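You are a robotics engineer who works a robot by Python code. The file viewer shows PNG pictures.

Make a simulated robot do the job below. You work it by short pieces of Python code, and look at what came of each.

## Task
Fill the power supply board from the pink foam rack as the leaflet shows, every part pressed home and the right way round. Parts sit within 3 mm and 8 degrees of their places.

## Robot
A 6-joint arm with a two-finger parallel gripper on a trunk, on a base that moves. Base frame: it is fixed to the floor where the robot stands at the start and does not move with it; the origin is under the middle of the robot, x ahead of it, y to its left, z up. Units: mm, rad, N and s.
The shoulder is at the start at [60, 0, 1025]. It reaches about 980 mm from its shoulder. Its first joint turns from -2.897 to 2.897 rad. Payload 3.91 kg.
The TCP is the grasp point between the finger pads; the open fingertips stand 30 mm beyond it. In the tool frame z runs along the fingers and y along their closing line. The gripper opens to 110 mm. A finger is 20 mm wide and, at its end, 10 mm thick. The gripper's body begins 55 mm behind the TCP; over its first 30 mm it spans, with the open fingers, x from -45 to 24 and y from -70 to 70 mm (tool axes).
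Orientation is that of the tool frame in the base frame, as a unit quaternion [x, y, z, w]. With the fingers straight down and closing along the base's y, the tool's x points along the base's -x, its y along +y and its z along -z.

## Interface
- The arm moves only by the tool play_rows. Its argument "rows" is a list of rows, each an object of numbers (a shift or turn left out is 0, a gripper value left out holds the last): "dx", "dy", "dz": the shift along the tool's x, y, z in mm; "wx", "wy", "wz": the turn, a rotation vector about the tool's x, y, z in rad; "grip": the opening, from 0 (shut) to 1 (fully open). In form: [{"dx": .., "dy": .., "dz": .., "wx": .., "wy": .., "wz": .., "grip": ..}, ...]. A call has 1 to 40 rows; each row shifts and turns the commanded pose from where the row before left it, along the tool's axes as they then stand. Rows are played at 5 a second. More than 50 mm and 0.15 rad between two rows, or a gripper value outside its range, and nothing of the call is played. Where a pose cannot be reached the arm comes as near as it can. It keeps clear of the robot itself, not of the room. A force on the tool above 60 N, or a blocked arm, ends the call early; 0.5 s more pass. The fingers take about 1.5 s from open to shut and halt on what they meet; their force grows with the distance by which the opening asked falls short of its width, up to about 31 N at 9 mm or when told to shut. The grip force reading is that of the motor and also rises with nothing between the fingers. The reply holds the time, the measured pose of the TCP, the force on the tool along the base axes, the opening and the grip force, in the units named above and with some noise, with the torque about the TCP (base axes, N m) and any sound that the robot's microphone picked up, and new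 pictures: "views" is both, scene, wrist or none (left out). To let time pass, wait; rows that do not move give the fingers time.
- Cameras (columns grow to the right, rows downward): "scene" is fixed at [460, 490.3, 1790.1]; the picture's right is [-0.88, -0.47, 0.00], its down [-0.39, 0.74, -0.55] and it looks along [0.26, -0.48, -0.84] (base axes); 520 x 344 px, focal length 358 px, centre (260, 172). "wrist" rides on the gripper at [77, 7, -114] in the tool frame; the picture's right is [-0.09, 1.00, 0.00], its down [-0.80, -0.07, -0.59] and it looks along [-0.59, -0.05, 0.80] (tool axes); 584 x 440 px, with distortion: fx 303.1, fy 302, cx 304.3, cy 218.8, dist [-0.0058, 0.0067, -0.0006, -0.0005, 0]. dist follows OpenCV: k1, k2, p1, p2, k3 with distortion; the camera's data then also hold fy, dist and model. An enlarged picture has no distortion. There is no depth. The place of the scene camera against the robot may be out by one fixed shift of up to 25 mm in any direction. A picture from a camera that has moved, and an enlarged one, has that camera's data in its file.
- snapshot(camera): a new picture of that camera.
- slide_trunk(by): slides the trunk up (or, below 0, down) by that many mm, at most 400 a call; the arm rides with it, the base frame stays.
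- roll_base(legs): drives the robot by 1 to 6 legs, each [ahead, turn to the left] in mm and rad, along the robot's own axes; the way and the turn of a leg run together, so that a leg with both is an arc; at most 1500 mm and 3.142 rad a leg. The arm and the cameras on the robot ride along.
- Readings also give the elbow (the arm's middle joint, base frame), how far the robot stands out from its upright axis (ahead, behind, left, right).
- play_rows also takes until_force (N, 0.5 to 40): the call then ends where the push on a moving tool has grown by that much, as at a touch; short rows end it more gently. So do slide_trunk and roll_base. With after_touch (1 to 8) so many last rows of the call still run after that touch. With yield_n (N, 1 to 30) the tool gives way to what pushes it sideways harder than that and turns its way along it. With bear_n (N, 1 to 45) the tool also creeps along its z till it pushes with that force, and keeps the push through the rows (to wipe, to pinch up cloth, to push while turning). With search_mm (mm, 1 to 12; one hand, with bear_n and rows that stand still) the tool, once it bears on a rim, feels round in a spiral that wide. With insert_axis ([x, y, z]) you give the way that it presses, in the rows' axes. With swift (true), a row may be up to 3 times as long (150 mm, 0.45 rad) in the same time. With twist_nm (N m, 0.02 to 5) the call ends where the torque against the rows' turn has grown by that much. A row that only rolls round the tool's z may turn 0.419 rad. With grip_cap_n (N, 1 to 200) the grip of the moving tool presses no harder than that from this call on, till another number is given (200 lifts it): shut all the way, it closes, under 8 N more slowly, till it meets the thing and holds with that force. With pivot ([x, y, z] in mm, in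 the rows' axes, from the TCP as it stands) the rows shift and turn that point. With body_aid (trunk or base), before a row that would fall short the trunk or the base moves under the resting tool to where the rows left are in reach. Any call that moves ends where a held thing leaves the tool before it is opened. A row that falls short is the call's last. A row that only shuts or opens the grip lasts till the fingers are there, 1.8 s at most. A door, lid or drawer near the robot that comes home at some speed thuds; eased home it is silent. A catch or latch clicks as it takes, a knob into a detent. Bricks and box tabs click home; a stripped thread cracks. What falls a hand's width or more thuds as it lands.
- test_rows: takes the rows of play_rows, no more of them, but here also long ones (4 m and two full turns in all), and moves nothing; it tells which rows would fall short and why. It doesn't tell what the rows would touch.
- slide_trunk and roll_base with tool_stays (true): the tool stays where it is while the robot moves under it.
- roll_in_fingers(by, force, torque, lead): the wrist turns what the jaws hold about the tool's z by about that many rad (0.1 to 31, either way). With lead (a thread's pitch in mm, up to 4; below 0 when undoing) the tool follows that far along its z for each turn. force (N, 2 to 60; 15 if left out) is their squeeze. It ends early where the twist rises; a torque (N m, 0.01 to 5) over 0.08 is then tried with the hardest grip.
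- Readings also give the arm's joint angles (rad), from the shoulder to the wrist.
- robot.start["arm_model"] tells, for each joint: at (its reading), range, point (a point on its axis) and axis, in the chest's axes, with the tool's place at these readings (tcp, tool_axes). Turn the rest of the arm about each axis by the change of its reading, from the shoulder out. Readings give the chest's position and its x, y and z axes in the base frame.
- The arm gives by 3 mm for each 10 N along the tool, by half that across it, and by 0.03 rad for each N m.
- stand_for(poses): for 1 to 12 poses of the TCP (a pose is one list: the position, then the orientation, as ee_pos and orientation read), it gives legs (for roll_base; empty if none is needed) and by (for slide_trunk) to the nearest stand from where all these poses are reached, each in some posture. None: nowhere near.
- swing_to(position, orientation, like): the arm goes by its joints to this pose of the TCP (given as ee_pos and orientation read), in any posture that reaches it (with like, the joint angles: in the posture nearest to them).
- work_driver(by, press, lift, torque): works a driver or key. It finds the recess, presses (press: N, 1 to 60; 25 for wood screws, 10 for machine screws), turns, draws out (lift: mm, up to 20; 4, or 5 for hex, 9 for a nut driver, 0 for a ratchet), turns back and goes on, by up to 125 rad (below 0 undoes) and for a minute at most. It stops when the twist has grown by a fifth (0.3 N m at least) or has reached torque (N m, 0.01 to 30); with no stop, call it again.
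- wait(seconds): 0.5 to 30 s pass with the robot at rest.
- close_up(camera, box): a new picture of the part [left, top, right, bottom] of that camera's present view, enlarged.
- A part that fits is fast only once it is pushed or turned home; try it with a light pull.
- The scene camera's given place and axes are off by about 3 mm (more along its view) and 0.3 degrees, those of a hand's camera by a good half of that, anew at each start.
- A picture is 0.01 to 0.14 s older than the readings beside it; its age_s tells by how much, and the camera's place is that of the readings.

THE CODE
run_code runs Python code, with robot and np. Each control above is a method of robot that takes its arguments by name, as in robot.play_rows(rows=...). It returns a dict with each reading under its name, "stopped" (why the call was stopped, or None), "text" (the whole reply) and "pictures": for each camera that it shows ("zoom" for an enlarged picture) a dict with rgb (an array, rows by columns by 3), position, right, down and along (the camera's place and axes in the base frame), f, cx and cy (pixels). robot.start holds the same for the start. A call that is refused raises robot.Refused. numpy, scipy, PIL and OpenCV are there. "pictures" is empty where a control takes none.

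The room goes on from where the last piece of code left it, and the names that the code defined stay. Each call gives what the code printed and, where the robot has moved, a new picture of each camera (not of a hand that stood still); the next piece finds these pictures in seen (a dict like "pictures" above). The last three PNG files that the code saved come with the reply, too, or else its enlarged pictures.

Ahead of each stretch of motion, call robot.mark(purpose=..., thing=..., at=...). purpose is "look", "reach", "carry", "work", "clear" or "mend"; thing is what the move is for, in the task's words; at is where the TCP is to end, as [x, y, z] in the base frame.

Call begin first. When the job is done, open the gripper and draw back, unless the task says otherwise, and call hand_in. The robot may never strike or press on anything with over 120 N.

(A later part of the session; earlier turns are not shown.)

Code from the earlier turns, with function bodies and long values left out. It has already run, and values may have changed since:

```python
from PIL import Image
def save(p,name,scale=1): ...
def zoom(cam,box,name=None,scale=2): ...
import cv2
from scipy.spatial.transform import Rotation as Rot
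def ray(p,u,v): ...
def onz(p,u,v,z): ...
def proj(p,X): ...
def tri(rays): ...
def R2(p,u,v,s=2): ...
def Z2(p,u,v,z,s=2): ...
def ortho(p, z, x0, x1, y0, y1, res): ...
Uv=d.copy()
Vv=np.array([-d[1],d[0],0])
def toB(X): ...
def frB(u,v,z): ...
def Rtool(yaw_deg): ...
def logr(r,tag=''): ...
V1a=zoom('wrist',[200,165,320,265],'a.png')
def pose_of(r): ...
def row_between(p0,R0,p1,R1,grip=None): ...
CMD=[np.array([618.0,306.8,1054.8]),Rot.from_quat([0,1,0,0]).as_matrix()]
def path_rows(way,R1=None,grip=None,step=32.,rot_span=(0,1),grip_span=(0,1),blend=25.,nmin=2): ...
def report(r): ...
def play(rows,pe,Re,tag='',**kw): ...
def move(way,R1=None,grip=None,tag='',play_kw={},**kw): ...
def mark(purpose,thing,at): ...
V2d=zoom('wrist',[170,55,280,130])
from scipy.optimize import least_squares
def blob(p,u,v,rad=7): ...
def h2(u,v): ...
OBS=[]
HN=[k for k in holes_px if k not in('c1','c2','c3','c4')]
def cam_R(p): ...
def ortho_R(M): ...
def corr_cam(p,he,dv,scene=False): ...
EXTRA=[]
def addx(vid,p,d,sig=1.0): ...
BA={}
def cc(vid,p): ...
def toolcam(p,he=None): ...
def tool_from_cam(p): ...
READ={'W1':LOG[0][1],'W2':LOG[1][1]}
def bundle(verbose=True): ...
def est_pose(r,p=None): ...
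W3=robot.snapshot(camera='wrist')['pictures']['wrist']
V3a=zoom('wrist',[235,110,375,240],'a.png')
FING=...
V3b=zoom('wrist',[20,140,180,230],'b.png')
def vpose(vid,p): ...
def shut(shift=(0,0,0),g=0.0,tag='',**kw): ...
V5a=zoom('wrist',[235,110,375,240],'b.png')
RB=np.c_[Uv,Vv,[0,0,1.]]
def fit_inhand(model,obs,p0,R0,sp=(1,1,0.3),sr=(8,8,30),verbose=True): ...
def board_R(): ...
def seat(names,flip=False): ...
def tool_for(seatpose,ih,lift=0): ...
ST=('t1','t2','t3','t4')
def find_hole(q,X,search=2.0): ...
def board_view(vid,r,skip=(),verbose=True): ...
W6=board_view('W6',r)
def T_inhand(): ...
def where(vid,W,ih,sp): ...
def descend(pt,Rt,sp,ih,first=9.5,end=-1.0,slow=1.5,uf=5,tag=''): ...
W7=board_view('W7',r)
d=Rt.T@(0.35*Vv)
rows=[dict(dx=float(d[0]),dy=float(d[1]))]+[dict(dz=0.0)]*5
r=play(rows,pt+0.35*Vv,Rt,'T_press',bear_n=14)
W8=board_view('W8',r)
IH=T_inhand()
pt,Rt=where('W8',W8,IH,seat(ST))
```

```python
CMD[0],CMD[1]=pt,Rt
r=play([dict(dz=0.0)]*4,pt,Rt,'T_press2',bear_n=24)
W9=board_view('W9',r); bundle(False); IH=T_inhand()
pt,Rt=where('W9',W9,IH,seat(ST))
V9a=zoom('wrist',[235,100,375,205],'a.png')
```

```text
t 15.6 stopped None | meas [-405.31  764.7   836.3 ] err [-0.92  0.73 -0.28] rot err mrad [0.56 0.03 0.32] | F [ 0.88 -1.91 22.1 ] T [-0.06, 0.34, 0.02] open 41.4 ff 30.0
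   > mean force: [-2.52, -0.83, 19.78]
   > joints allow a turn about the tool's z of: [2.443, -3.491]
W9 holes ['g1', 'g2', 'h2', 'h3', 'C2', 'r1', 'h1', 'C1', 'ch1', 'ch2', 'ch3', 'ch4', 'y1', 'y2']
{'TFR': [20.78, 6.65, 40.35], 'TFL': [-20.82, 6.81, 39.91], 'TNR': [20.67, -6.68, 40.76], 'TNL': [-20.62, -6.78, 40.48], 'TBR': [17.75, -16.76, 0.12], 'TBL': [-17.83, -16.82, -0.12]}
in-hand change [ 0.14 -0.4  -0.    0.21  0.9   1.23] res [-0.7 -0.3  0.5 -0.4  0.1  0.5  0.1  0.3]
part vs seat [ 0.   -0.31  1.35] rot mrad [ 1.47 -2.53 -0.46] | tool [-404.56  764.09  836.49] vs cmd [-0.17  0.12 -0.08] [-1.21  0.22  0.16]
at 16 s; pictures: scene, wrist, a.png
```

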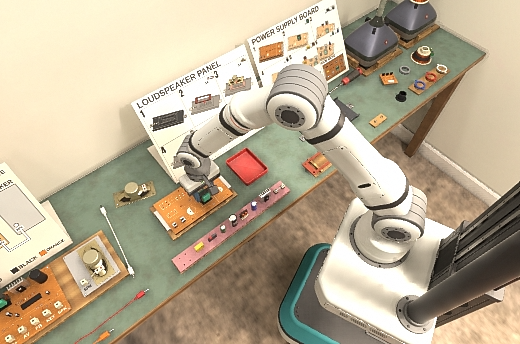

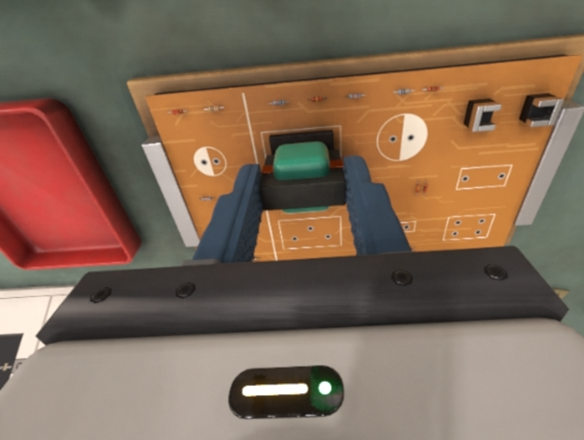

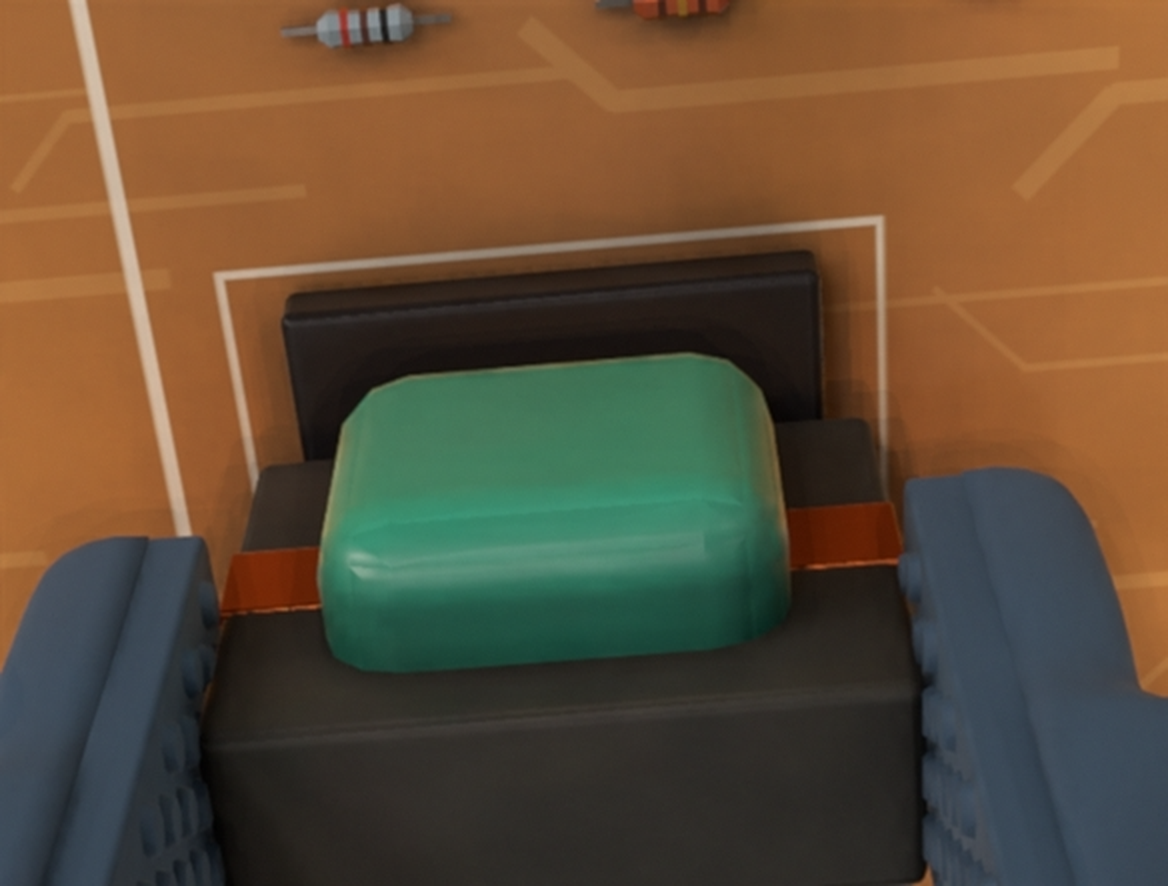

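```python
CMD[0],CMD[1]=pt,Rt
r=play([dict(dz=-4.0),dict(dz=-3.0),dict(dz=-0.7),dict(dz=0.0),dict(dz=0.0),dict(dz=0.0)],pt,Rt,'T_pull')
W10=board_view('W10',r); bundle(False); IH=T_inhand()
pt,Rt=where('W10',W10,IH,seat(ST))
```

```text
t 16.9 stopped None | meas [-405.31  764.7   836.3 ] err [-0.75  0.61 -0.19] rot err mrad [ 1.76 -0.19  0.16] | F [ 1.46 -1.46  6.7 ] T [-0.11, 0.2, 0.0] open 41.4 ff 30.5
   > mean force: [-1.4, -0.59, 6.33]
   > joints allow a turn about the tool's z of: [2.443, -3.491]
W10 holes ['g1', 'g2', 'h2', 'h3', 'C2', 'r1', 'h1', 'C1', 'ch1', 'ch2', 'ch3', 'ch4', 'y1', 'y2']
{'TFR': [20.77, 6.65, 40.34], 'TFL': [-20.82, 6.81, 39.91], 'TNR': [20.67, -6.68, 40.75], 'TNL': [-20.62, -6.78, 40.47], 'TBR': [17.74, -16.76, 0.12], 'TBL': [-17.83, -16.82, -0.12]}
in-hand change [ 0.14 -0.41 -0.    0.23  0.9   1.23] res [-0.7 -0.3  0.5 -0.4  0.1  0.5  0.1  0.3]
part vs seat [ 0.01 -0.29  1.32] rot mrad [ 1.59 -2.37 -0.44] | tool [-404.66  764.1   836.46] vs cmd [-0.1   0.02 -0.03] [0.12 0.21 0.02]
at 17 s; pictures: scene, wrist, 133_zoom.png, 134_zoom.png, 135_zoom.png
```

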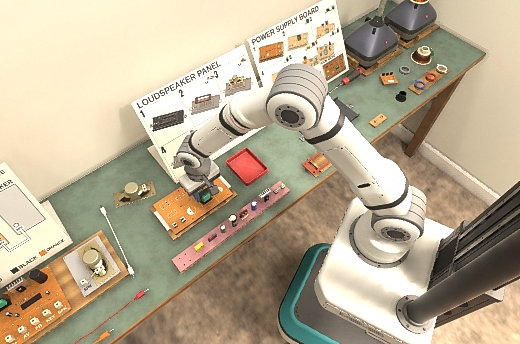

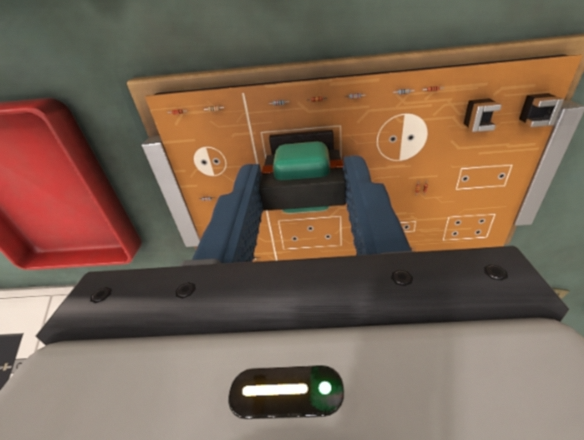

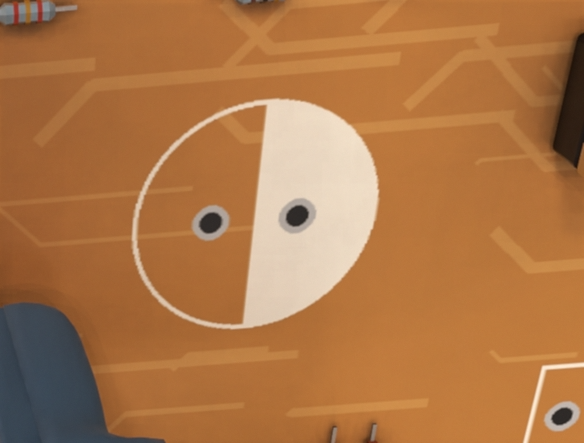

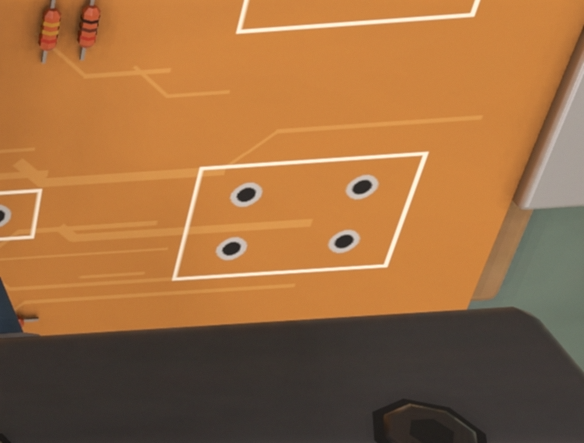

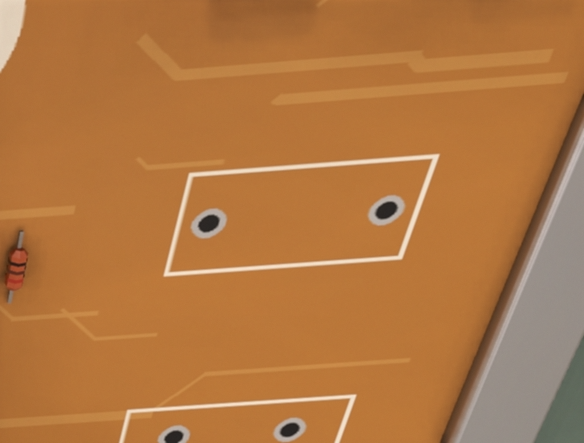

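```python
def dropview(*v):
    OBS[:]=[o for o in OBS if o[0] not in v]
dropview('W9','W10')
def locate(r,skip=(),verbose=False):
    """fit only this view's pose to the board's holes"""
    W=board_view('tmp',r,skip,verbose); ob=[o for o in OBS if o[0]=='tmp']; dropview('tmp')
    pr,Rr=pose_of(r)
    def res(x):
        out=[(proj(corr_cam(o[1],BA['he'],x),BA['H'][o[2]])[0]-o[3])/0.35 for o in ob]
        pt,Rt=tool_from_cam(corr_cam(W,np.zeros(6),x))
        return np.concatenate(out+[x[:3]/0.5,x[3:]/1.5,(pt-pr)/0.5,Rot.from_matrix(Rt@Rr.T).as_rotvec()*1000/1.7])
    s=least_squares(res,np.zeros(6),loss='soft_l1',f_scale=2.0); BA['D']['tmp']=s.x
    print('holes',len(ob),[o[2] for o in ob],'rms px',round(float(np.sqrt(np.mean(s.fun[:-12]**2))*0.35),2) if ob else None,'fix',s.x)
    pt,Rt=vpose('tmp',W); del BA['D']['tmp']; LOC[0]=(W,s.x,ob); return pt,Rt
LOC=[None]
def off(pt,Rt,ih,sp):
    pp=pt+Rt@ih[0]; Rp=Rt@ih[1]
    print('part vs seat',toB(pp-sp[0]),'rot mrad',toB(Rot.from_matrix(Rp@sp[1].T).as_rotvec())*1000,'| tool',toB(pt),'vs cmd',toB(pt-CMD[0]),toB(Rot.from_matrix(Rt@CMD[1].T).as_rotvec())*1000)
CMD[0],CMD[1]=pt,Rt
r=play([dict(dz=-3.0),dict(dz=-1.8),dict(dz=0.0),dict(dz=0.0),dict(dz=0.0)],pt,Rt,'T_pull')
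pt,Rt=locate(r); off(pt,Rt,IH,seat(ST))
V10=zoom('wrist',[235,100,375,205],'a.png')
```

```text
t 18.0 stopped None | meas [-405.44  764.75  836.4 ] err [-0.78  0.65 -0.06] rot err mrad [-2.28 -1.17  0.13] | F [ 1.68 -0.94 -4.5 ] T [-0.05, 0.12, 0.0] open 41.4 ff 30.6
   > mean force: [-2.33, -1.25, -4.38]
   > joints allow a turn about the tool's z of: [2.443, -3.491]
holes 14 ['g1', 'g2', 'h2', 'h3', 'C2', 'r1', 'h1', 'C1', 'ch1', 'ch2', 'ch3', 'ch4', 'y1', 'y2'] rms px 0.08 fix [ 1.49  1.69  0.52 -3.6  -0.83  1.06]
part vs seat [ 0.02 -0.26  1.35] rot mrad [-0.19 -3.64 -0.32] | tool [-404.72  764.22  836.5 ] vs cmd [-0.06  0.12  0.03] [-1.78 -1.27  0.12]
at 18 s; pictures: scene, wrist, a.png
```

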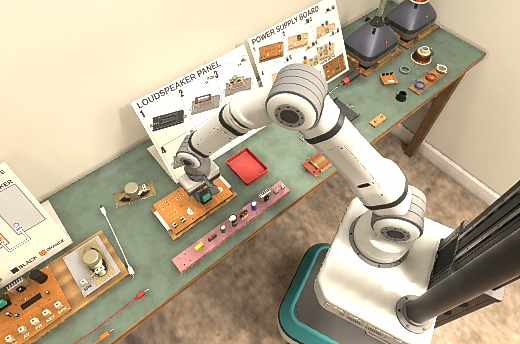

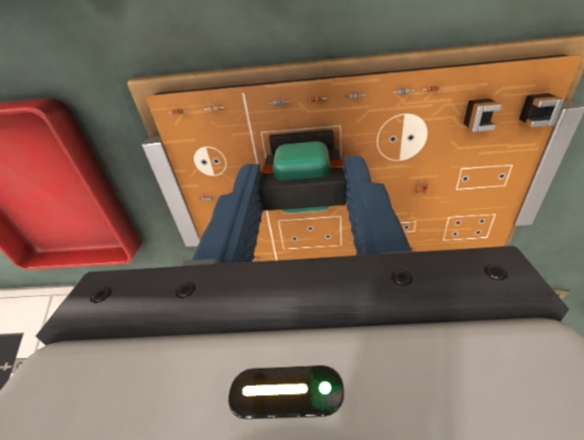

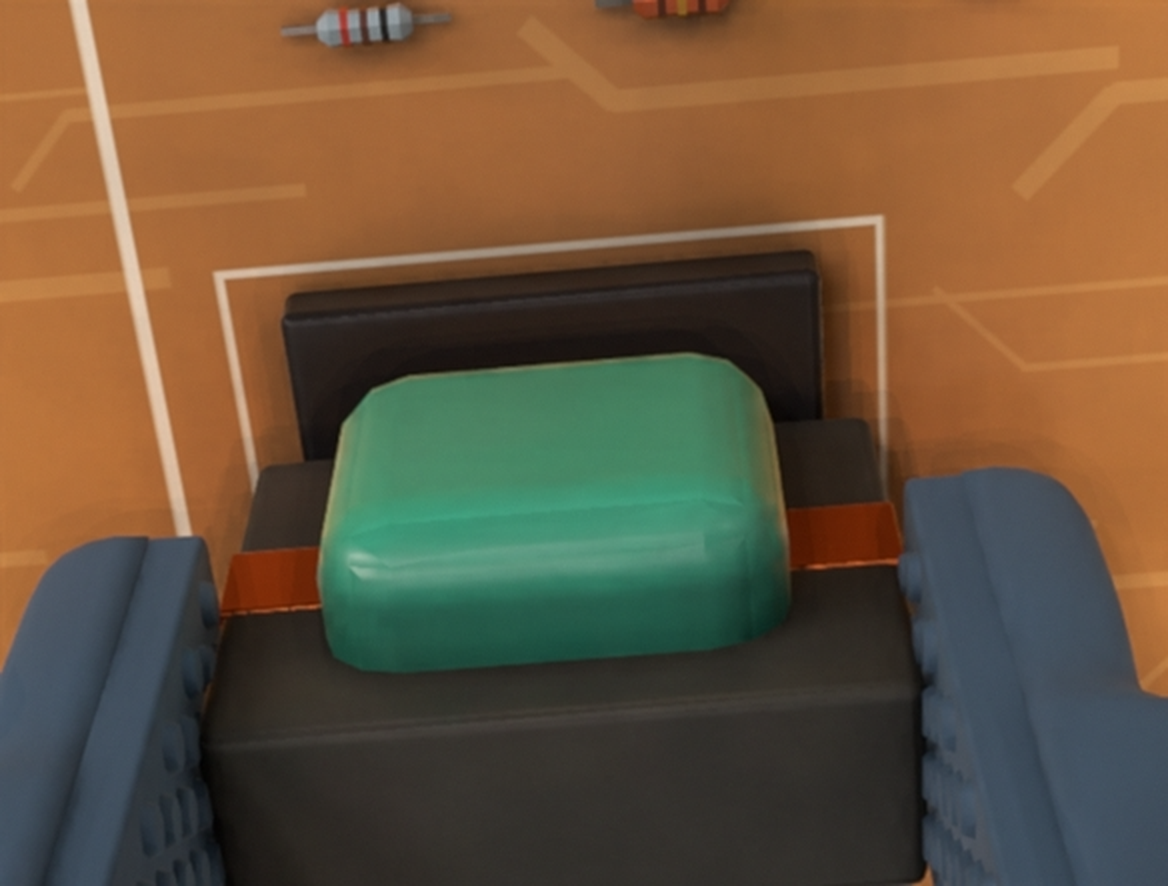

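```python
addx('W2',V2d,dict(RBR=(200,391),RBL=(510,362),RCN=(475,404),RCF=(487,471),YNR=(679,360),YNL=(993,323),YBR=(724,304),YBL=(1012,277)))
addx('W3',V3b,dict(RBR=(712,331),RBL=(1041,305),RCN=(973,396),RCF=(1000,453),RNR=(585,452),RFR=(618,513)))
addx('W1',V1a,dict(RBR=(280,203),RBL=(444,243),YBR=(562,262),YBL=(706,294)))
addx('W3',V3a,dict(YBL=(112,312)))
EXTRA[:]=[o for o in EXTRA if o[2] not in('YNR','YNL')]
bundle()
for k,X in BA['H'].items():
    if k[0] in 'YR': print(k,toB(X))
H=BA['H']
Rc=frB((toB(H['RBR'])[0]+toB(H['RBL'])[0])/2,np.mean([toB(H[k])[1] for k in('RNR','RFR','RCN','RCF')]),0)
zf=np.mean([H[k][2] for k in('RBR','RBL','YBR','YBL')]); print(toB(Rc),zf)
```

```text
cost 46.0 n 391 scene [-5.55  4.93  2.17  1.78  9.06 -2.17] he [ 0.9  -1.89  0.45 -0.43  0.7  -0.6 ] +- [0.17 0.25 0.85 1.25 0.97 1.06] zb 783.21 +- 0.82 pad [1.07 0.16]
{'W1': [0.2, -0.6, 0.3, -0.4, -1.2, -0.3], 'W2': [-0.1, 0.2, -0.8, -0.2, 0.6, -0.3], 'W3': [0.4, 0.9, 0.1, 0.0, -0.3, 0.7], 'W6': [0.1, 0.6, -0.1, -1.9, -1.5, 0.9], 'W7': [0.5, -0.5, -0.4, 0.0, -0.5, -0.4], 'W8': [0.2, -0.6, 0.2, -2.0, -0.4, 0.1]}
big residuals []
RBL [-478.7   639.42  773.75]
RBR [-450.63  639.3   773.96]
RCF [-478.55  645.16  787.81]
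RCN [-479.26  639.4   789.1 ]
RFR [-450.34  644.88  793.19]
RK [-594.35  618.25  773.82]
RKF [-594.28  665.83  774.83]
RNR [-450.26  639.47  793.08]
YBL [-524.2   636.46  773.82]
YBR [-498.97  636.11  775.35]
YFL [-524.71  648.19  792.26]
YFR [-498.31  647.97  792.68]
[-464.66  642.23    0.  ] 774.2211229240526
at 18 s; pictures: none, as the robot has not moved
```

```python
CMD[0],CMD[1]=pt+np.array([0,0,2.1]),Rt
mark('clear','transformer',CMD[0]+[0,0,35])
r=play([dict(grip=52/110)],CMD[0],CMD[1],'T_open')
pt,Rt=locate(r); CMD[0],CMD[1]=pt,Rt
RBo=Rot.from_rotvec([0,0,-0.002]).as_matrix()@Rtool(180)
tg=Rc+[0,0,773.9+5+30]
mark('reach','rectifier',tg)
r=move([pt+[0,0,42],tg+[0,0,55],tg],RBo,grip=20/110,tag='R_reach',step=26,rot_span=(0.18,0.85),grip_span=(0.25,1),blend=28)
Wr=robot.snapshot(camera='wrist')['pictures']['wrist']
VRa=zoom('wrist',[245,120,355,220],'a.png')
```

```text
t 19.2 stopped None | meas [-405.11  764.46  835.5 ] err [-0.39  0.24 -3.1 ] rot err mrad [-0.5   0.1   0.01] | F [0.59 1.21 0.5 ] T [0.03, -0.01, -0.02] open 52.4 ff 0.2
   > mean force: [-0.67, -0.18, -0.99]
   > joints allow a turn about the tool's z of: [2.443, -3.491]
holes 13 ['g1', 'g2', 'h2', 'h3', 'C2', 'h1', 'C1', 'ch1', 'ch2', 'ch3', 'ch4', 'y1', 'y2'] rms px 0.08 fix [ 1.41  1.48  0.63 -3.8  -0.51  0.99]
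t 22.9 stopped None | meas [-465.02  642.23  809.  ] err [-0.36 -0.    0.1 ] rot err mrad [ 6.7   9.95 -1.  ] | F [ 0.45 -0.03 -0.7 ] T [-0.01, -0.01, -0.03] open 20.4 ff 0.1
   > joints allow a turn about the tool's z of: [0.524, -5.236]
at 23 s; pictures: scene, wrist, a.png
```

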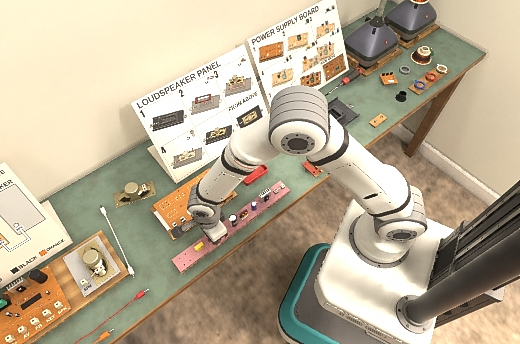

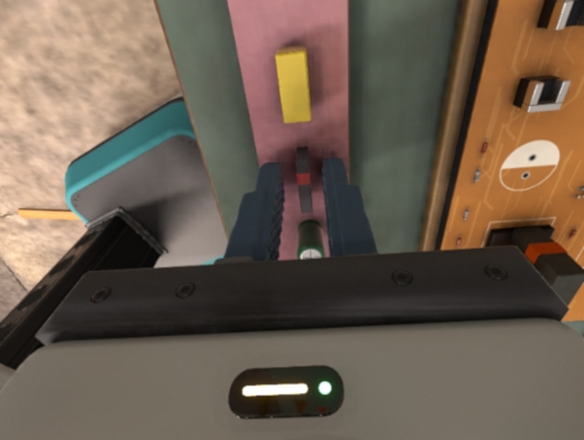

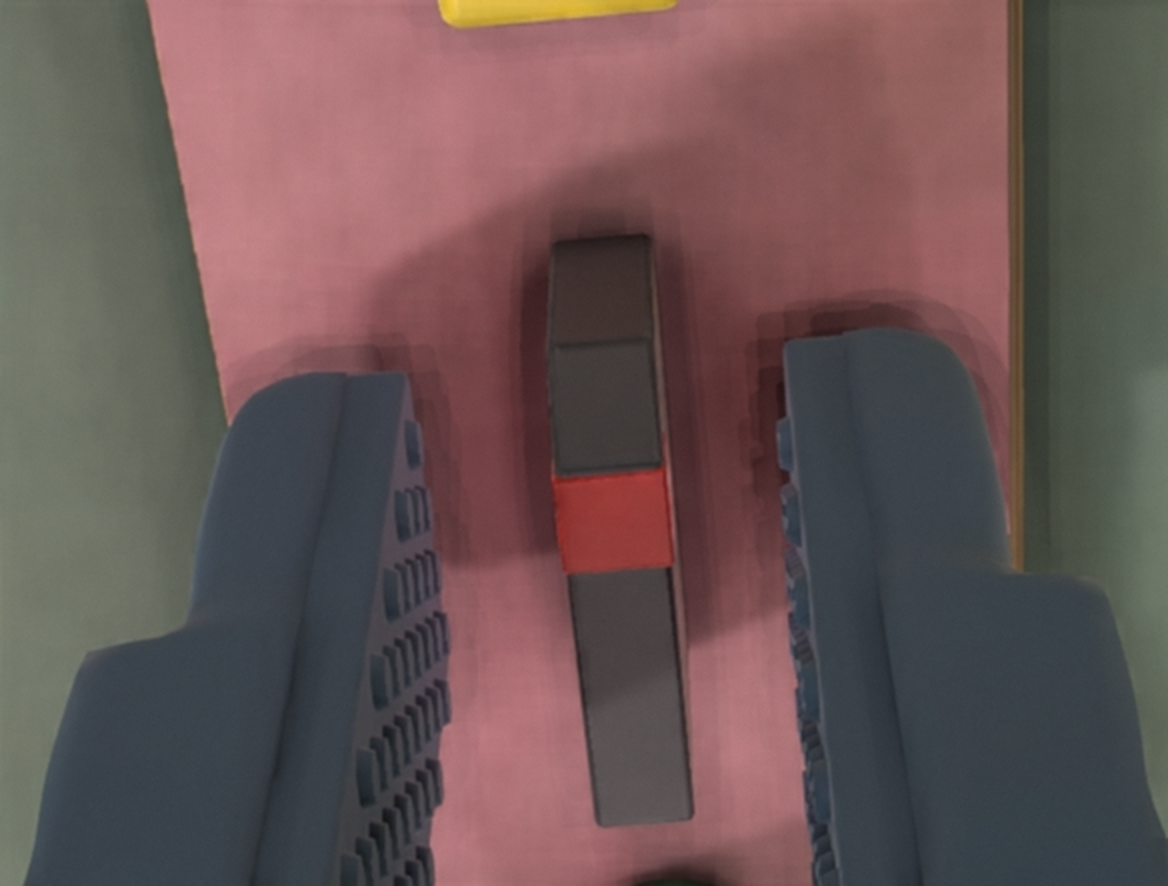

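```python
Wr=board_view('W11',r)
addx('W11',VRa,dict(RBL=(552,241),RCN=(550,346),RCF=(654,339),RNR=(596,827),RFR=(694,820)),1.0)
FING+=[(VRa,20.4,10,-1,np.array(h2(407,372)),0.7),(VRa,20.4,10,1,np.array(h2(784,342)),0.7)]
VRb=zoom('wrist',[235,35,355,135],'a.png')
VRc=zoom('wrist',[474,0,584,125],'b.png')
VRd=zoom('wrist',[464,200,584,300],'c.png')
bundle()
pt,Rt=vpose('W11',Wr); print(toB(pt),toB(Rot.from_matrix(Rt@Rtool(180).T).as_rotvec())*1000)
for k in('RBL','RBR','RCN','RCF','RNR','RFR'): print(k,toB(BA['H'][k]),Rt.T@(BA['H'][k]-pt))
```

```text
W11 holes ['C1', 'C2']
cost 55.2 n 421 scene [-4.32  4.5   1.18  2.15  9.53 -2.4 ] he [ 0.9  -2.1   2.33 -0.09  0.68 -0.38] +- [0.15 0.21 0.42 1.17 0.94 1.01] zb 781.37 +- 0.48 pad [0.7  0.29]
{'W11': [-0.3, -0.9, 0.3, -1.7, 1.3, 0.4], 'W2': [0.1, 0.3, -0.8, -0.3, 0.7, -0.4], 'W3': [0.5, 1.1, -0.0, 0.2, -0.3, 0.7], 'W6': [0.1, 0.7, -0.2, -1.8, -1.4, 0.9], 'W7': [0.5, -0.4, -0.5, 0.1, -0.5, -0.4], 'W8': [0.2, -0.5, 0.1, -2.0, -0.4, 0.1]}
big residuals [('W1', 'RFR', [-1.4, 0.5]), ('S', 'TBL', [0.2, 1.2]), ('F', (52.1, -10, -1), [1.5, -1.0]), ('F', (52.1, 10, 1), [-1.5, 0.8])]
[-464.95  642.2   809.54] [ 8.56 10.97 -3.01]
RBL [-478.84  640.34  771.8 ] [13.47 -2.23 37.87]
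RBR [-450.66  640.21  772.05] [-14.7   -2.27  37.3 ]
RCN [-479.17  640.46  786.88] [13.97 -1.98 22.8 ]
RCF [-478.58  646.12  785.83] [13.38  3.68 23.88]
RNR [-450.42  640.27  791.43] [-14.73  -2.04  17.93]
RFR [-450.18  645.97  791.07] [-14.96   3.65  18.33]
at 23 s; pictures: a.png, b.png, c.png
```

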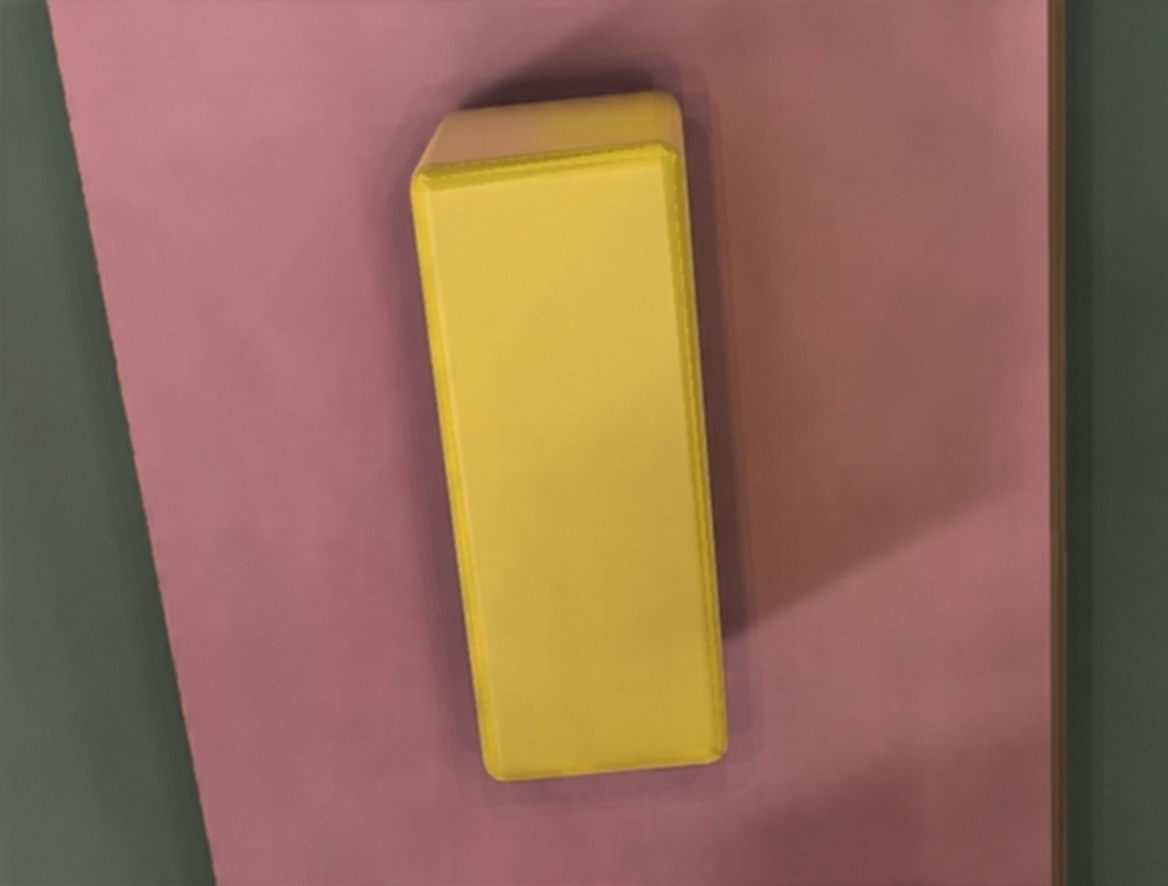

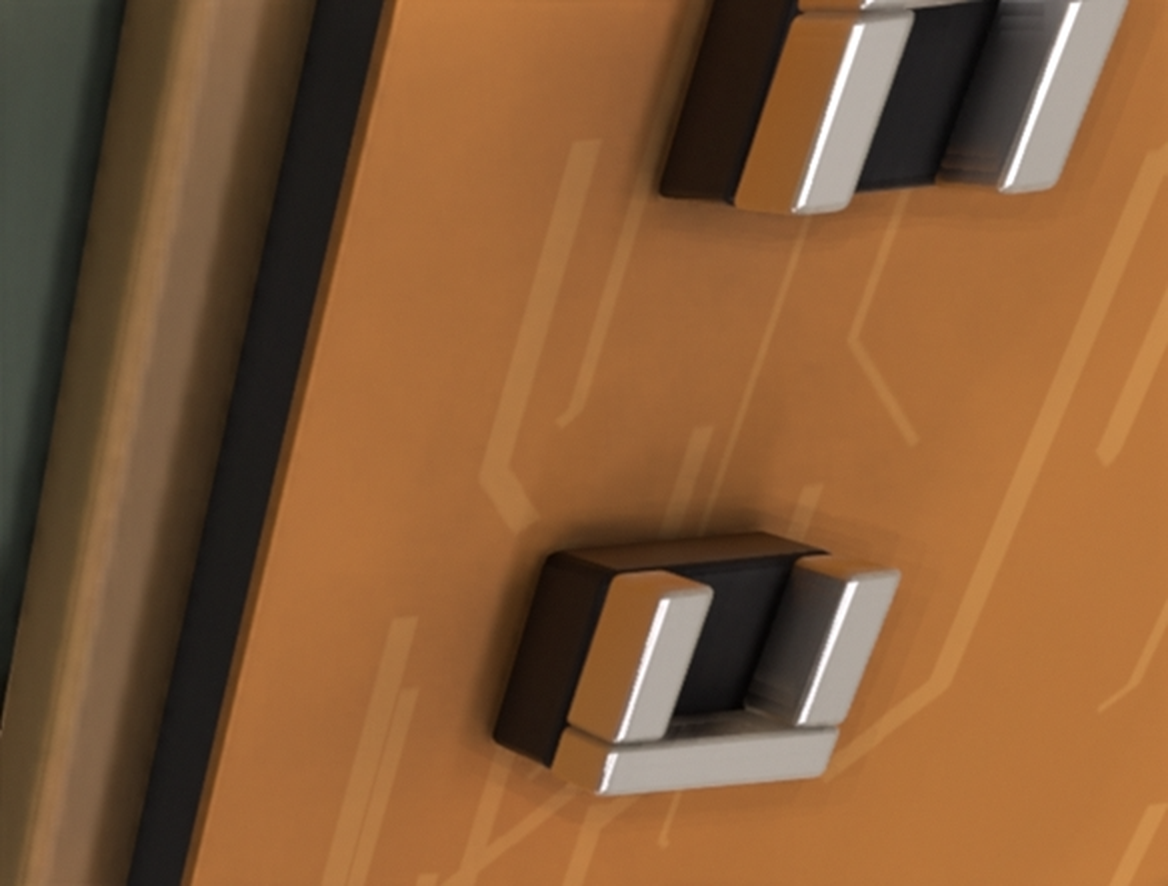

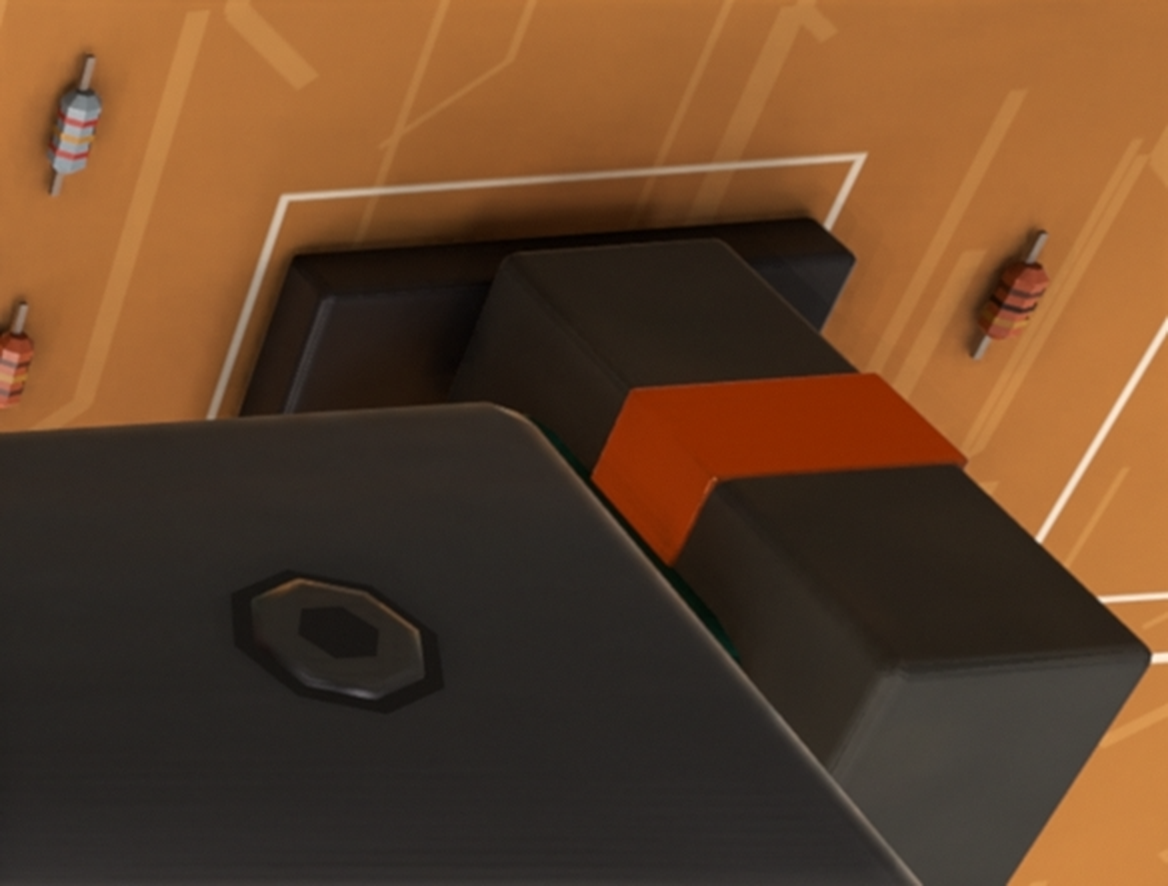

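```python
def R_frame():
    H=BA['H']; B={k:toB(H[k]) for k in('RBL','RBR','RCN','RCF','RNR','RFR')}
    c=frB((B['RBL'][0]+B['RBR'][0])/2,np.mean([B[k][1] for k in('RNR','RFR','RCN','RCF')]),(B['RBL'][2]+B['RBR'][2])/2)
    d=H['RBR']-H['RBL']+H['RNR']-H['RCN']+H['RFR']-H['RCF']; d[2]=0; d/=np.linalg.norm(d)
    Rp=np.c_[d,np.cross([0,0,1],d),[0,0,1]]
    return c,Rp,{k:Rp.T@(H[k]-c) for k in B}
c,Rp,modelR=R_frame(); print(toB(c),Rot.from_matrix(RB.T@Rp).as_rotvec()*1000)
def grasp(pt,Rt,p1,R1,tag,**kw):
    CMD[0],CMD[1]=pt,Rt
    return play([row_between(pt,Rt,p1,R1),dict(grip=0.0)],p1,R1,tag,**kw)
p1=np.r_[c[:2],pt[2]-1.0]; R1=Rp@RB.T@Rtool(180)
r=grasp(pt,Rt,p1,R1,'R_shut')
Wr2=board_view('W12',r); VRe=zoom('wrist',[245,120,355,220],'a.png')
mark('carry','rectifier',seat(('r1','r2'))[0]+[0,0,37])
r=move([CMD[0]+[0,0,30]],tag='R_lift',step=13)
VRf=zoom('wrist',[245,120,355,220],'b.png')
```

```text
[-464.75  643.21  771.93] [ 0.   0.  -5.5]
t 23.8 stopped None | meas [-464.75  642.88  809.9 ] err [ 0.   -0.33  1.36] rot err mrad [-6.68 -2.73  3.62] | F [0.27 0.65 0.1 ] T [-0.01, 0.0, -0.01] open 4.9 ff 30.5
   > joints allow a turn about the tool's z of: [0.524, -5.236]
W12 holes ['C1', 'C2']
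t 25.0 stopped None | meas [-465.44  643.78  838.9 ] err [-0.69  0.58  0.36] rot err mrad [-6.68 -2.73  3.62] | F [ 0.   0.  -0.4] T [0.02, 0.0, 0.02] open 4.9 ff 31.0
   > joints allow a turn about the tool's z of: [0.524, -5.236]
at 25 s; pictures: scene, wrist, a.png, b.png
```

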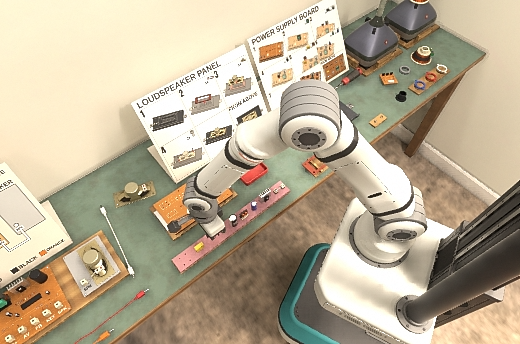

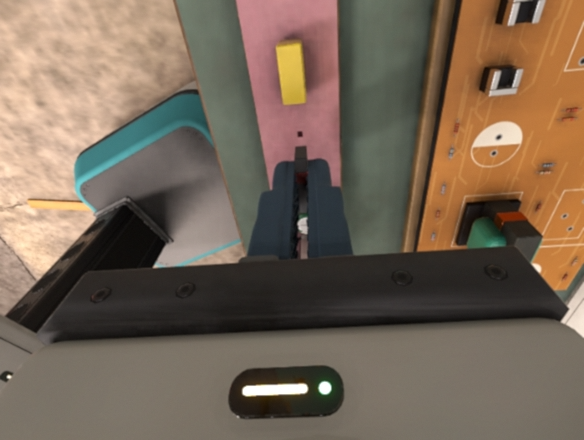

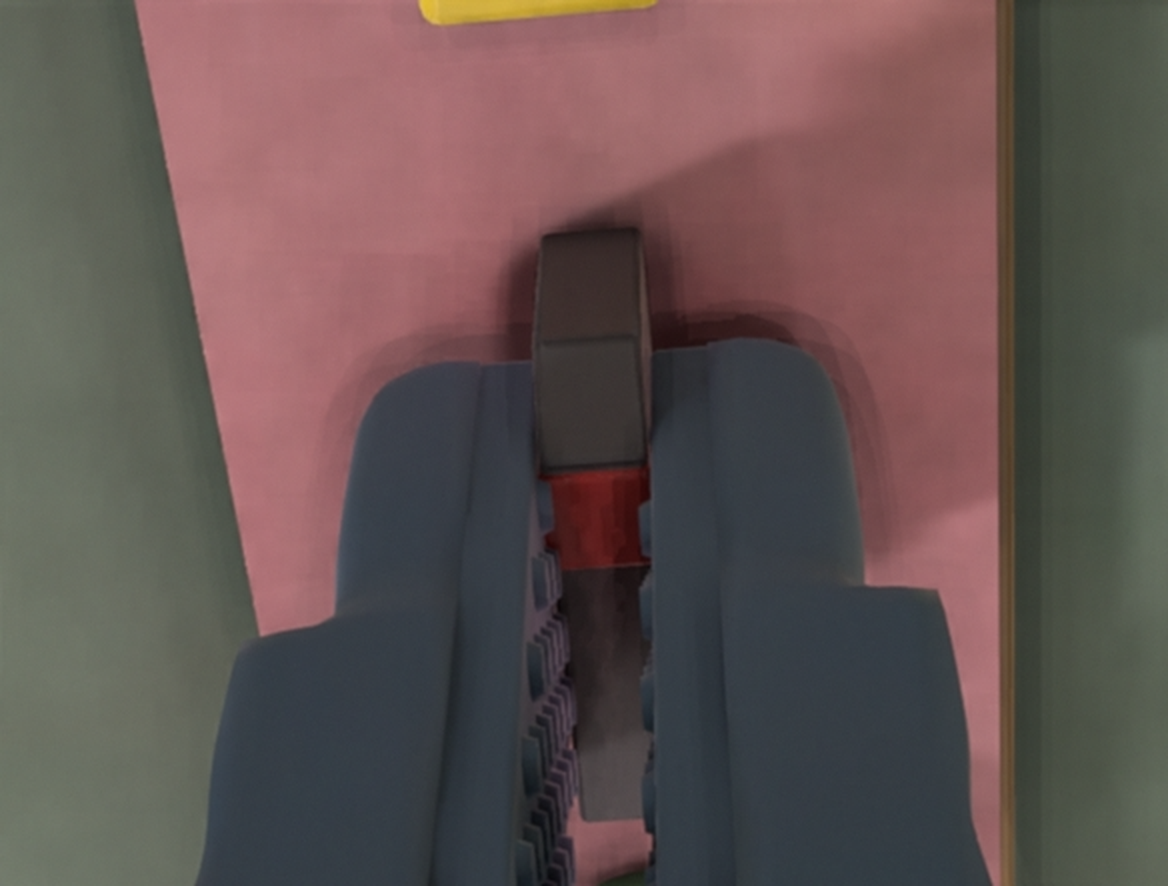

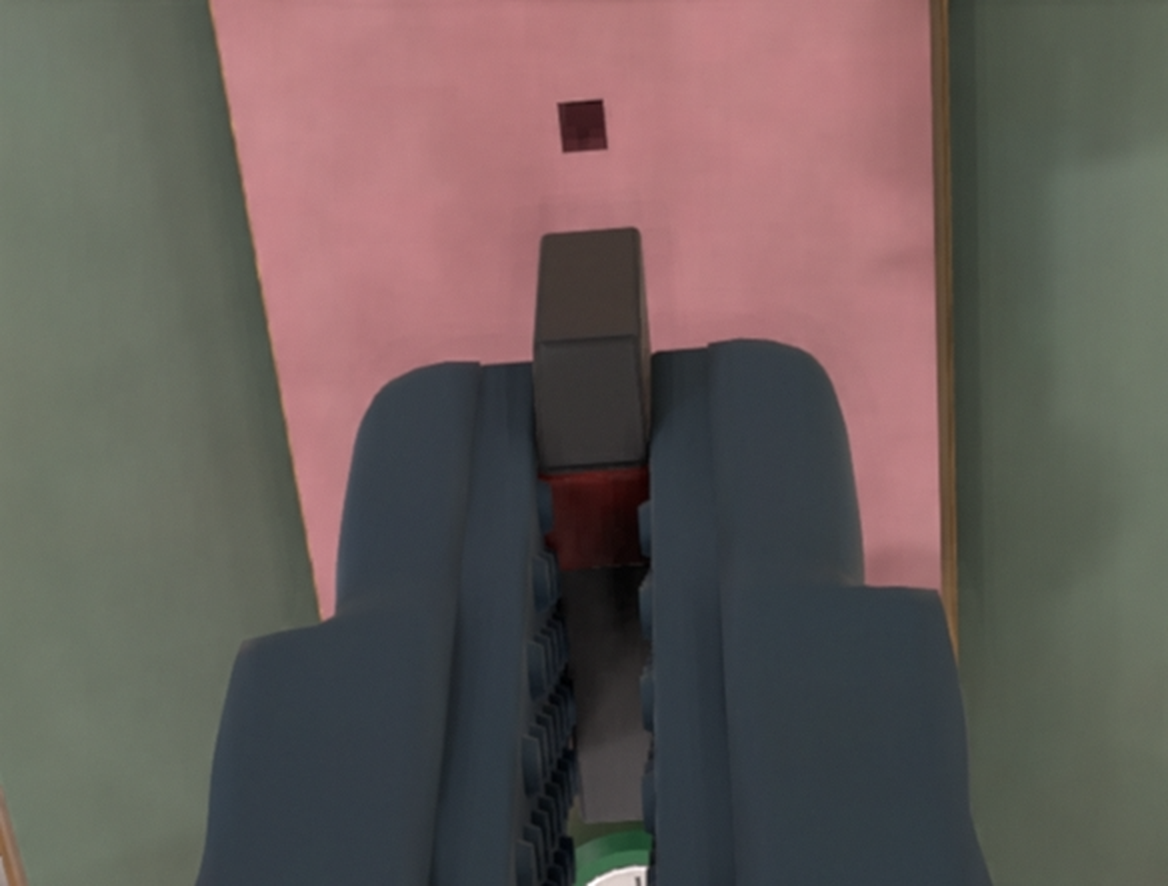

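```python
bundle(False)
c,Rp,modelR=R_frame(); pt,Rt=vpose('W12',Wr2)
def R_inhand():
    c,Rp,modelR=R_frame(); pt,Rt=vpose('W12',Wr2)
    return fit_inhand(modelR,[(VRf,'RBL',(541,235)),(VRf,'RCN',(538,342)),(VRf,'RCF',(642,335)),(VRf,'RNR',(583,822))],Rt.T@(c-pt),Rt.T@Rp,sr=(6,3,10))
IH=R_inhand(); print(IH[0],Rot.from_matrix(IH[1]@(Rtool(180).T@RB).T).as_rotvec()*1000)
SP=('r1','r2')
pg,Rg=tool_for(seat(SP,True),IH,19); print(toB(pg),toB(Rot.from_matrix(Rg@Rtool(0).T).as_rotvec())*1000)
pt,Rt=locate(r); CMD[0],CMD[1]=pt,Rt
mark('carry','rectifier',pg-[0,0,19])
mid1=pt*0.85+pg*0.15; mid1[2]=868; mid2=pg.copy(); mid2[2]=868
r=move([mid1,mid2,pg],(Rg,np.pi),tag='R_hover',rot_span=(0.0,0.92),blend=22)
pt,Rt=locate(r); off(pt,Rt,IH,seat(SP,True))
VRg=zoom('wrist',[245,100,355,200],'a.png')
```

```text
in-hand change [ 0.08  0.03 -0.21  5.82 -0.17  3.84] res [ 0.5  0.2 -0.4  0.  -0.   0.2  0.1 -0.5]
[ 0.02  0.09 37.51] [2.28 1.73 6.52]
[-461.31  824.21  837.89] [-2.27  1.73  5.1 ]
holes 4 ['C1', 'C2', 'h2', 'h3'] rms px 0.02 fix [-0.16  0.3  -0.07 -0.03  1.6  -0.03]
t 30.4 stopped None | meas [-459.57  823.69  837.1 ] err [ 1.74 -0.52 -0.79] rot err mrad [ 0.05 -5.05 -2.54] | F [ 0.11  0.26 -0.8 ] T [0.0, 0.0, 0.01] open 4.9 ff 31.3
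   > joints allow a turn about the tool's z of: [4.014, -1.92]
holes 8 ['h2', 'h3', 'h1', 'y1', 'y2', 'r2', 'C1', 'C2'] rms px 0.17 fix [ 0.92  0.1   0.08 -0.41 -1.17 -0.42]
part vs seat [ 1.89 -0.82 19.17] rot mrad [-1.49 -6.87 -2.09] | tool [-459.68  823.45  838.06] vs cmd [ 1.63 -0.76  0.17] [-1.49 -6.87 -2.09]
at 30 s; pictures: scene, wrist, a.png
```

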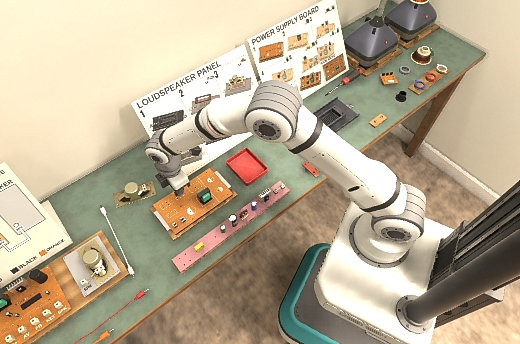

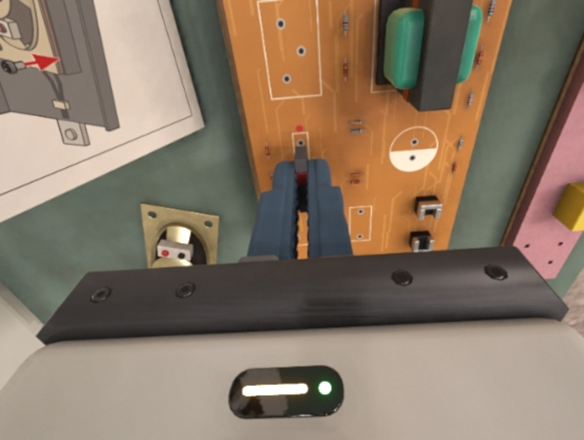

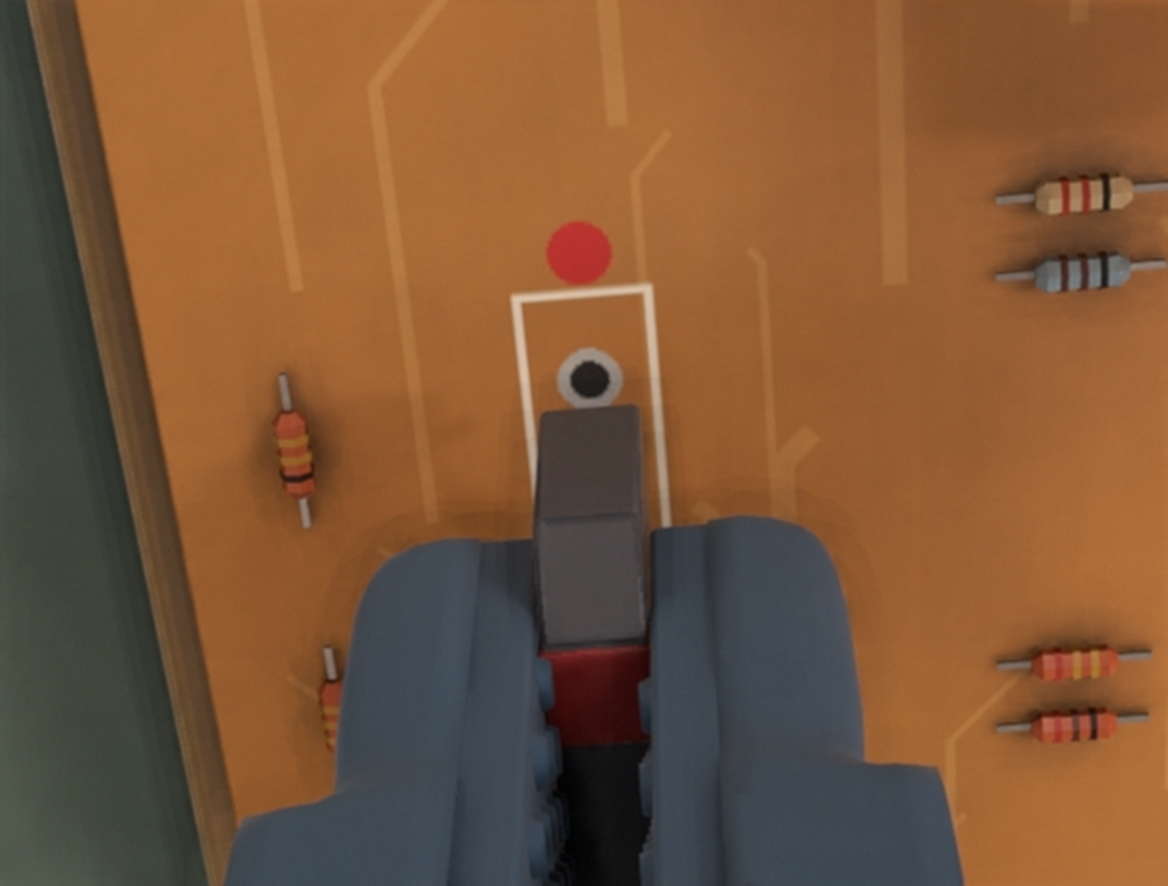

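```python
W13=board_view('W13',r); bundle(); IH=R_inhand()
pt,Rt=where('W13',W13,IH,seat(SP,True))
CMD[0],CMD[1]=pt,Rt
pg,Rg=tool_for(seat(SP,True),IH,9.5)
r=move([pg],Rg,tag='R_low',step=4)
pt,Rt=locate(r); off(pt,Rt,IH,seat(SP,True))
VRh=zoom('wrist',[245,100,355,200],'a.png')
```

```text
W13 holes ['h2', 'h3', 'h1', 'y1', 'y2', 'r2', 'C1', 'C2']
cost 64.1 n 465 scene [-3.47  4.44  1.56  2.33 10.49 -2.55] he [ 0.89 -1.92  2.31  0.98  0.74 -0.36] +- [0.13 0.16 0.34 0.84 0.79 0.92] zb 781.22 +- 0.37 pad [0.7  0.29]
{'W13': [0.7, -0.0, -0.1, 0.1, -1.6, -0.7], 'W2': [0.1, 0.3, -0.8, -0.5, 0.6, -0.6], 'W3': [0.4, 1.2, -0.1, 0.2, -0.2, 0.7], 'W6': [0.0, 0.6, -0.3, -1.7, -1.2, 1.0], 'W7': [0.4, -0.4, -0.6, 0.2, -0.3, -0.4], 'W8': [0.1, -0.5, -0.0, -1.9, -0.2, 0.1]}
big residuals [('W1', 'RFR', [-1.4, 0.5]), ('S', 'TBL', [0.2, 1.3]), ('F', (52.1, -10, -1), [1.5, -0.9]), ('F', (52.1, 10, 1), [-1.5, 0.8])]
in-hand change [ 0.1  -0.   -0.21  5.73 -0.06  3.98] res [ 0.4  0.2 -0.4 -0.  -0.   0.2  0.1 -0.5]
part vs seat [ 1.87 -0.8  19.16] rot mrad [-1.53 -6.39 -2.39] | tool [-459.59  823.38  837.94] vs cmd [ 1.72 -0.84  0.05] [-1.32 -6.27 -2.38]
t 31.6 stopped None | meas [-462.3   823.76  828.4 ] err [-1.09 -0.35  0.12] rot err mrad [ 3.18 -0.18 -0.89] | F [ 0.25 -0.87 -0.1 ] T [-0.01, 0.01, -0.02] open 4.9 ff 31.4
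   > joints allow a turn about the tool's z of: [4.014, -1.92]
holes 7 ['h2', 'h3', 'h1', 'y1', 'y2', 'C1', 'C2'] rms px 0.13 fix [-0.67  0.05  1.38  0.74 -2.14 -0.97]
part vs seat [-0.84  0.64  9.44] rot mrad [ 1.8   0.07 -2.84] | tool [-462.05  824.69  828.22] vs cmd [-0.84  0.58 -0.06] [ 1.8   0.07 -2.84]
at 32 s; pictures: scene, wrist, a.png
```

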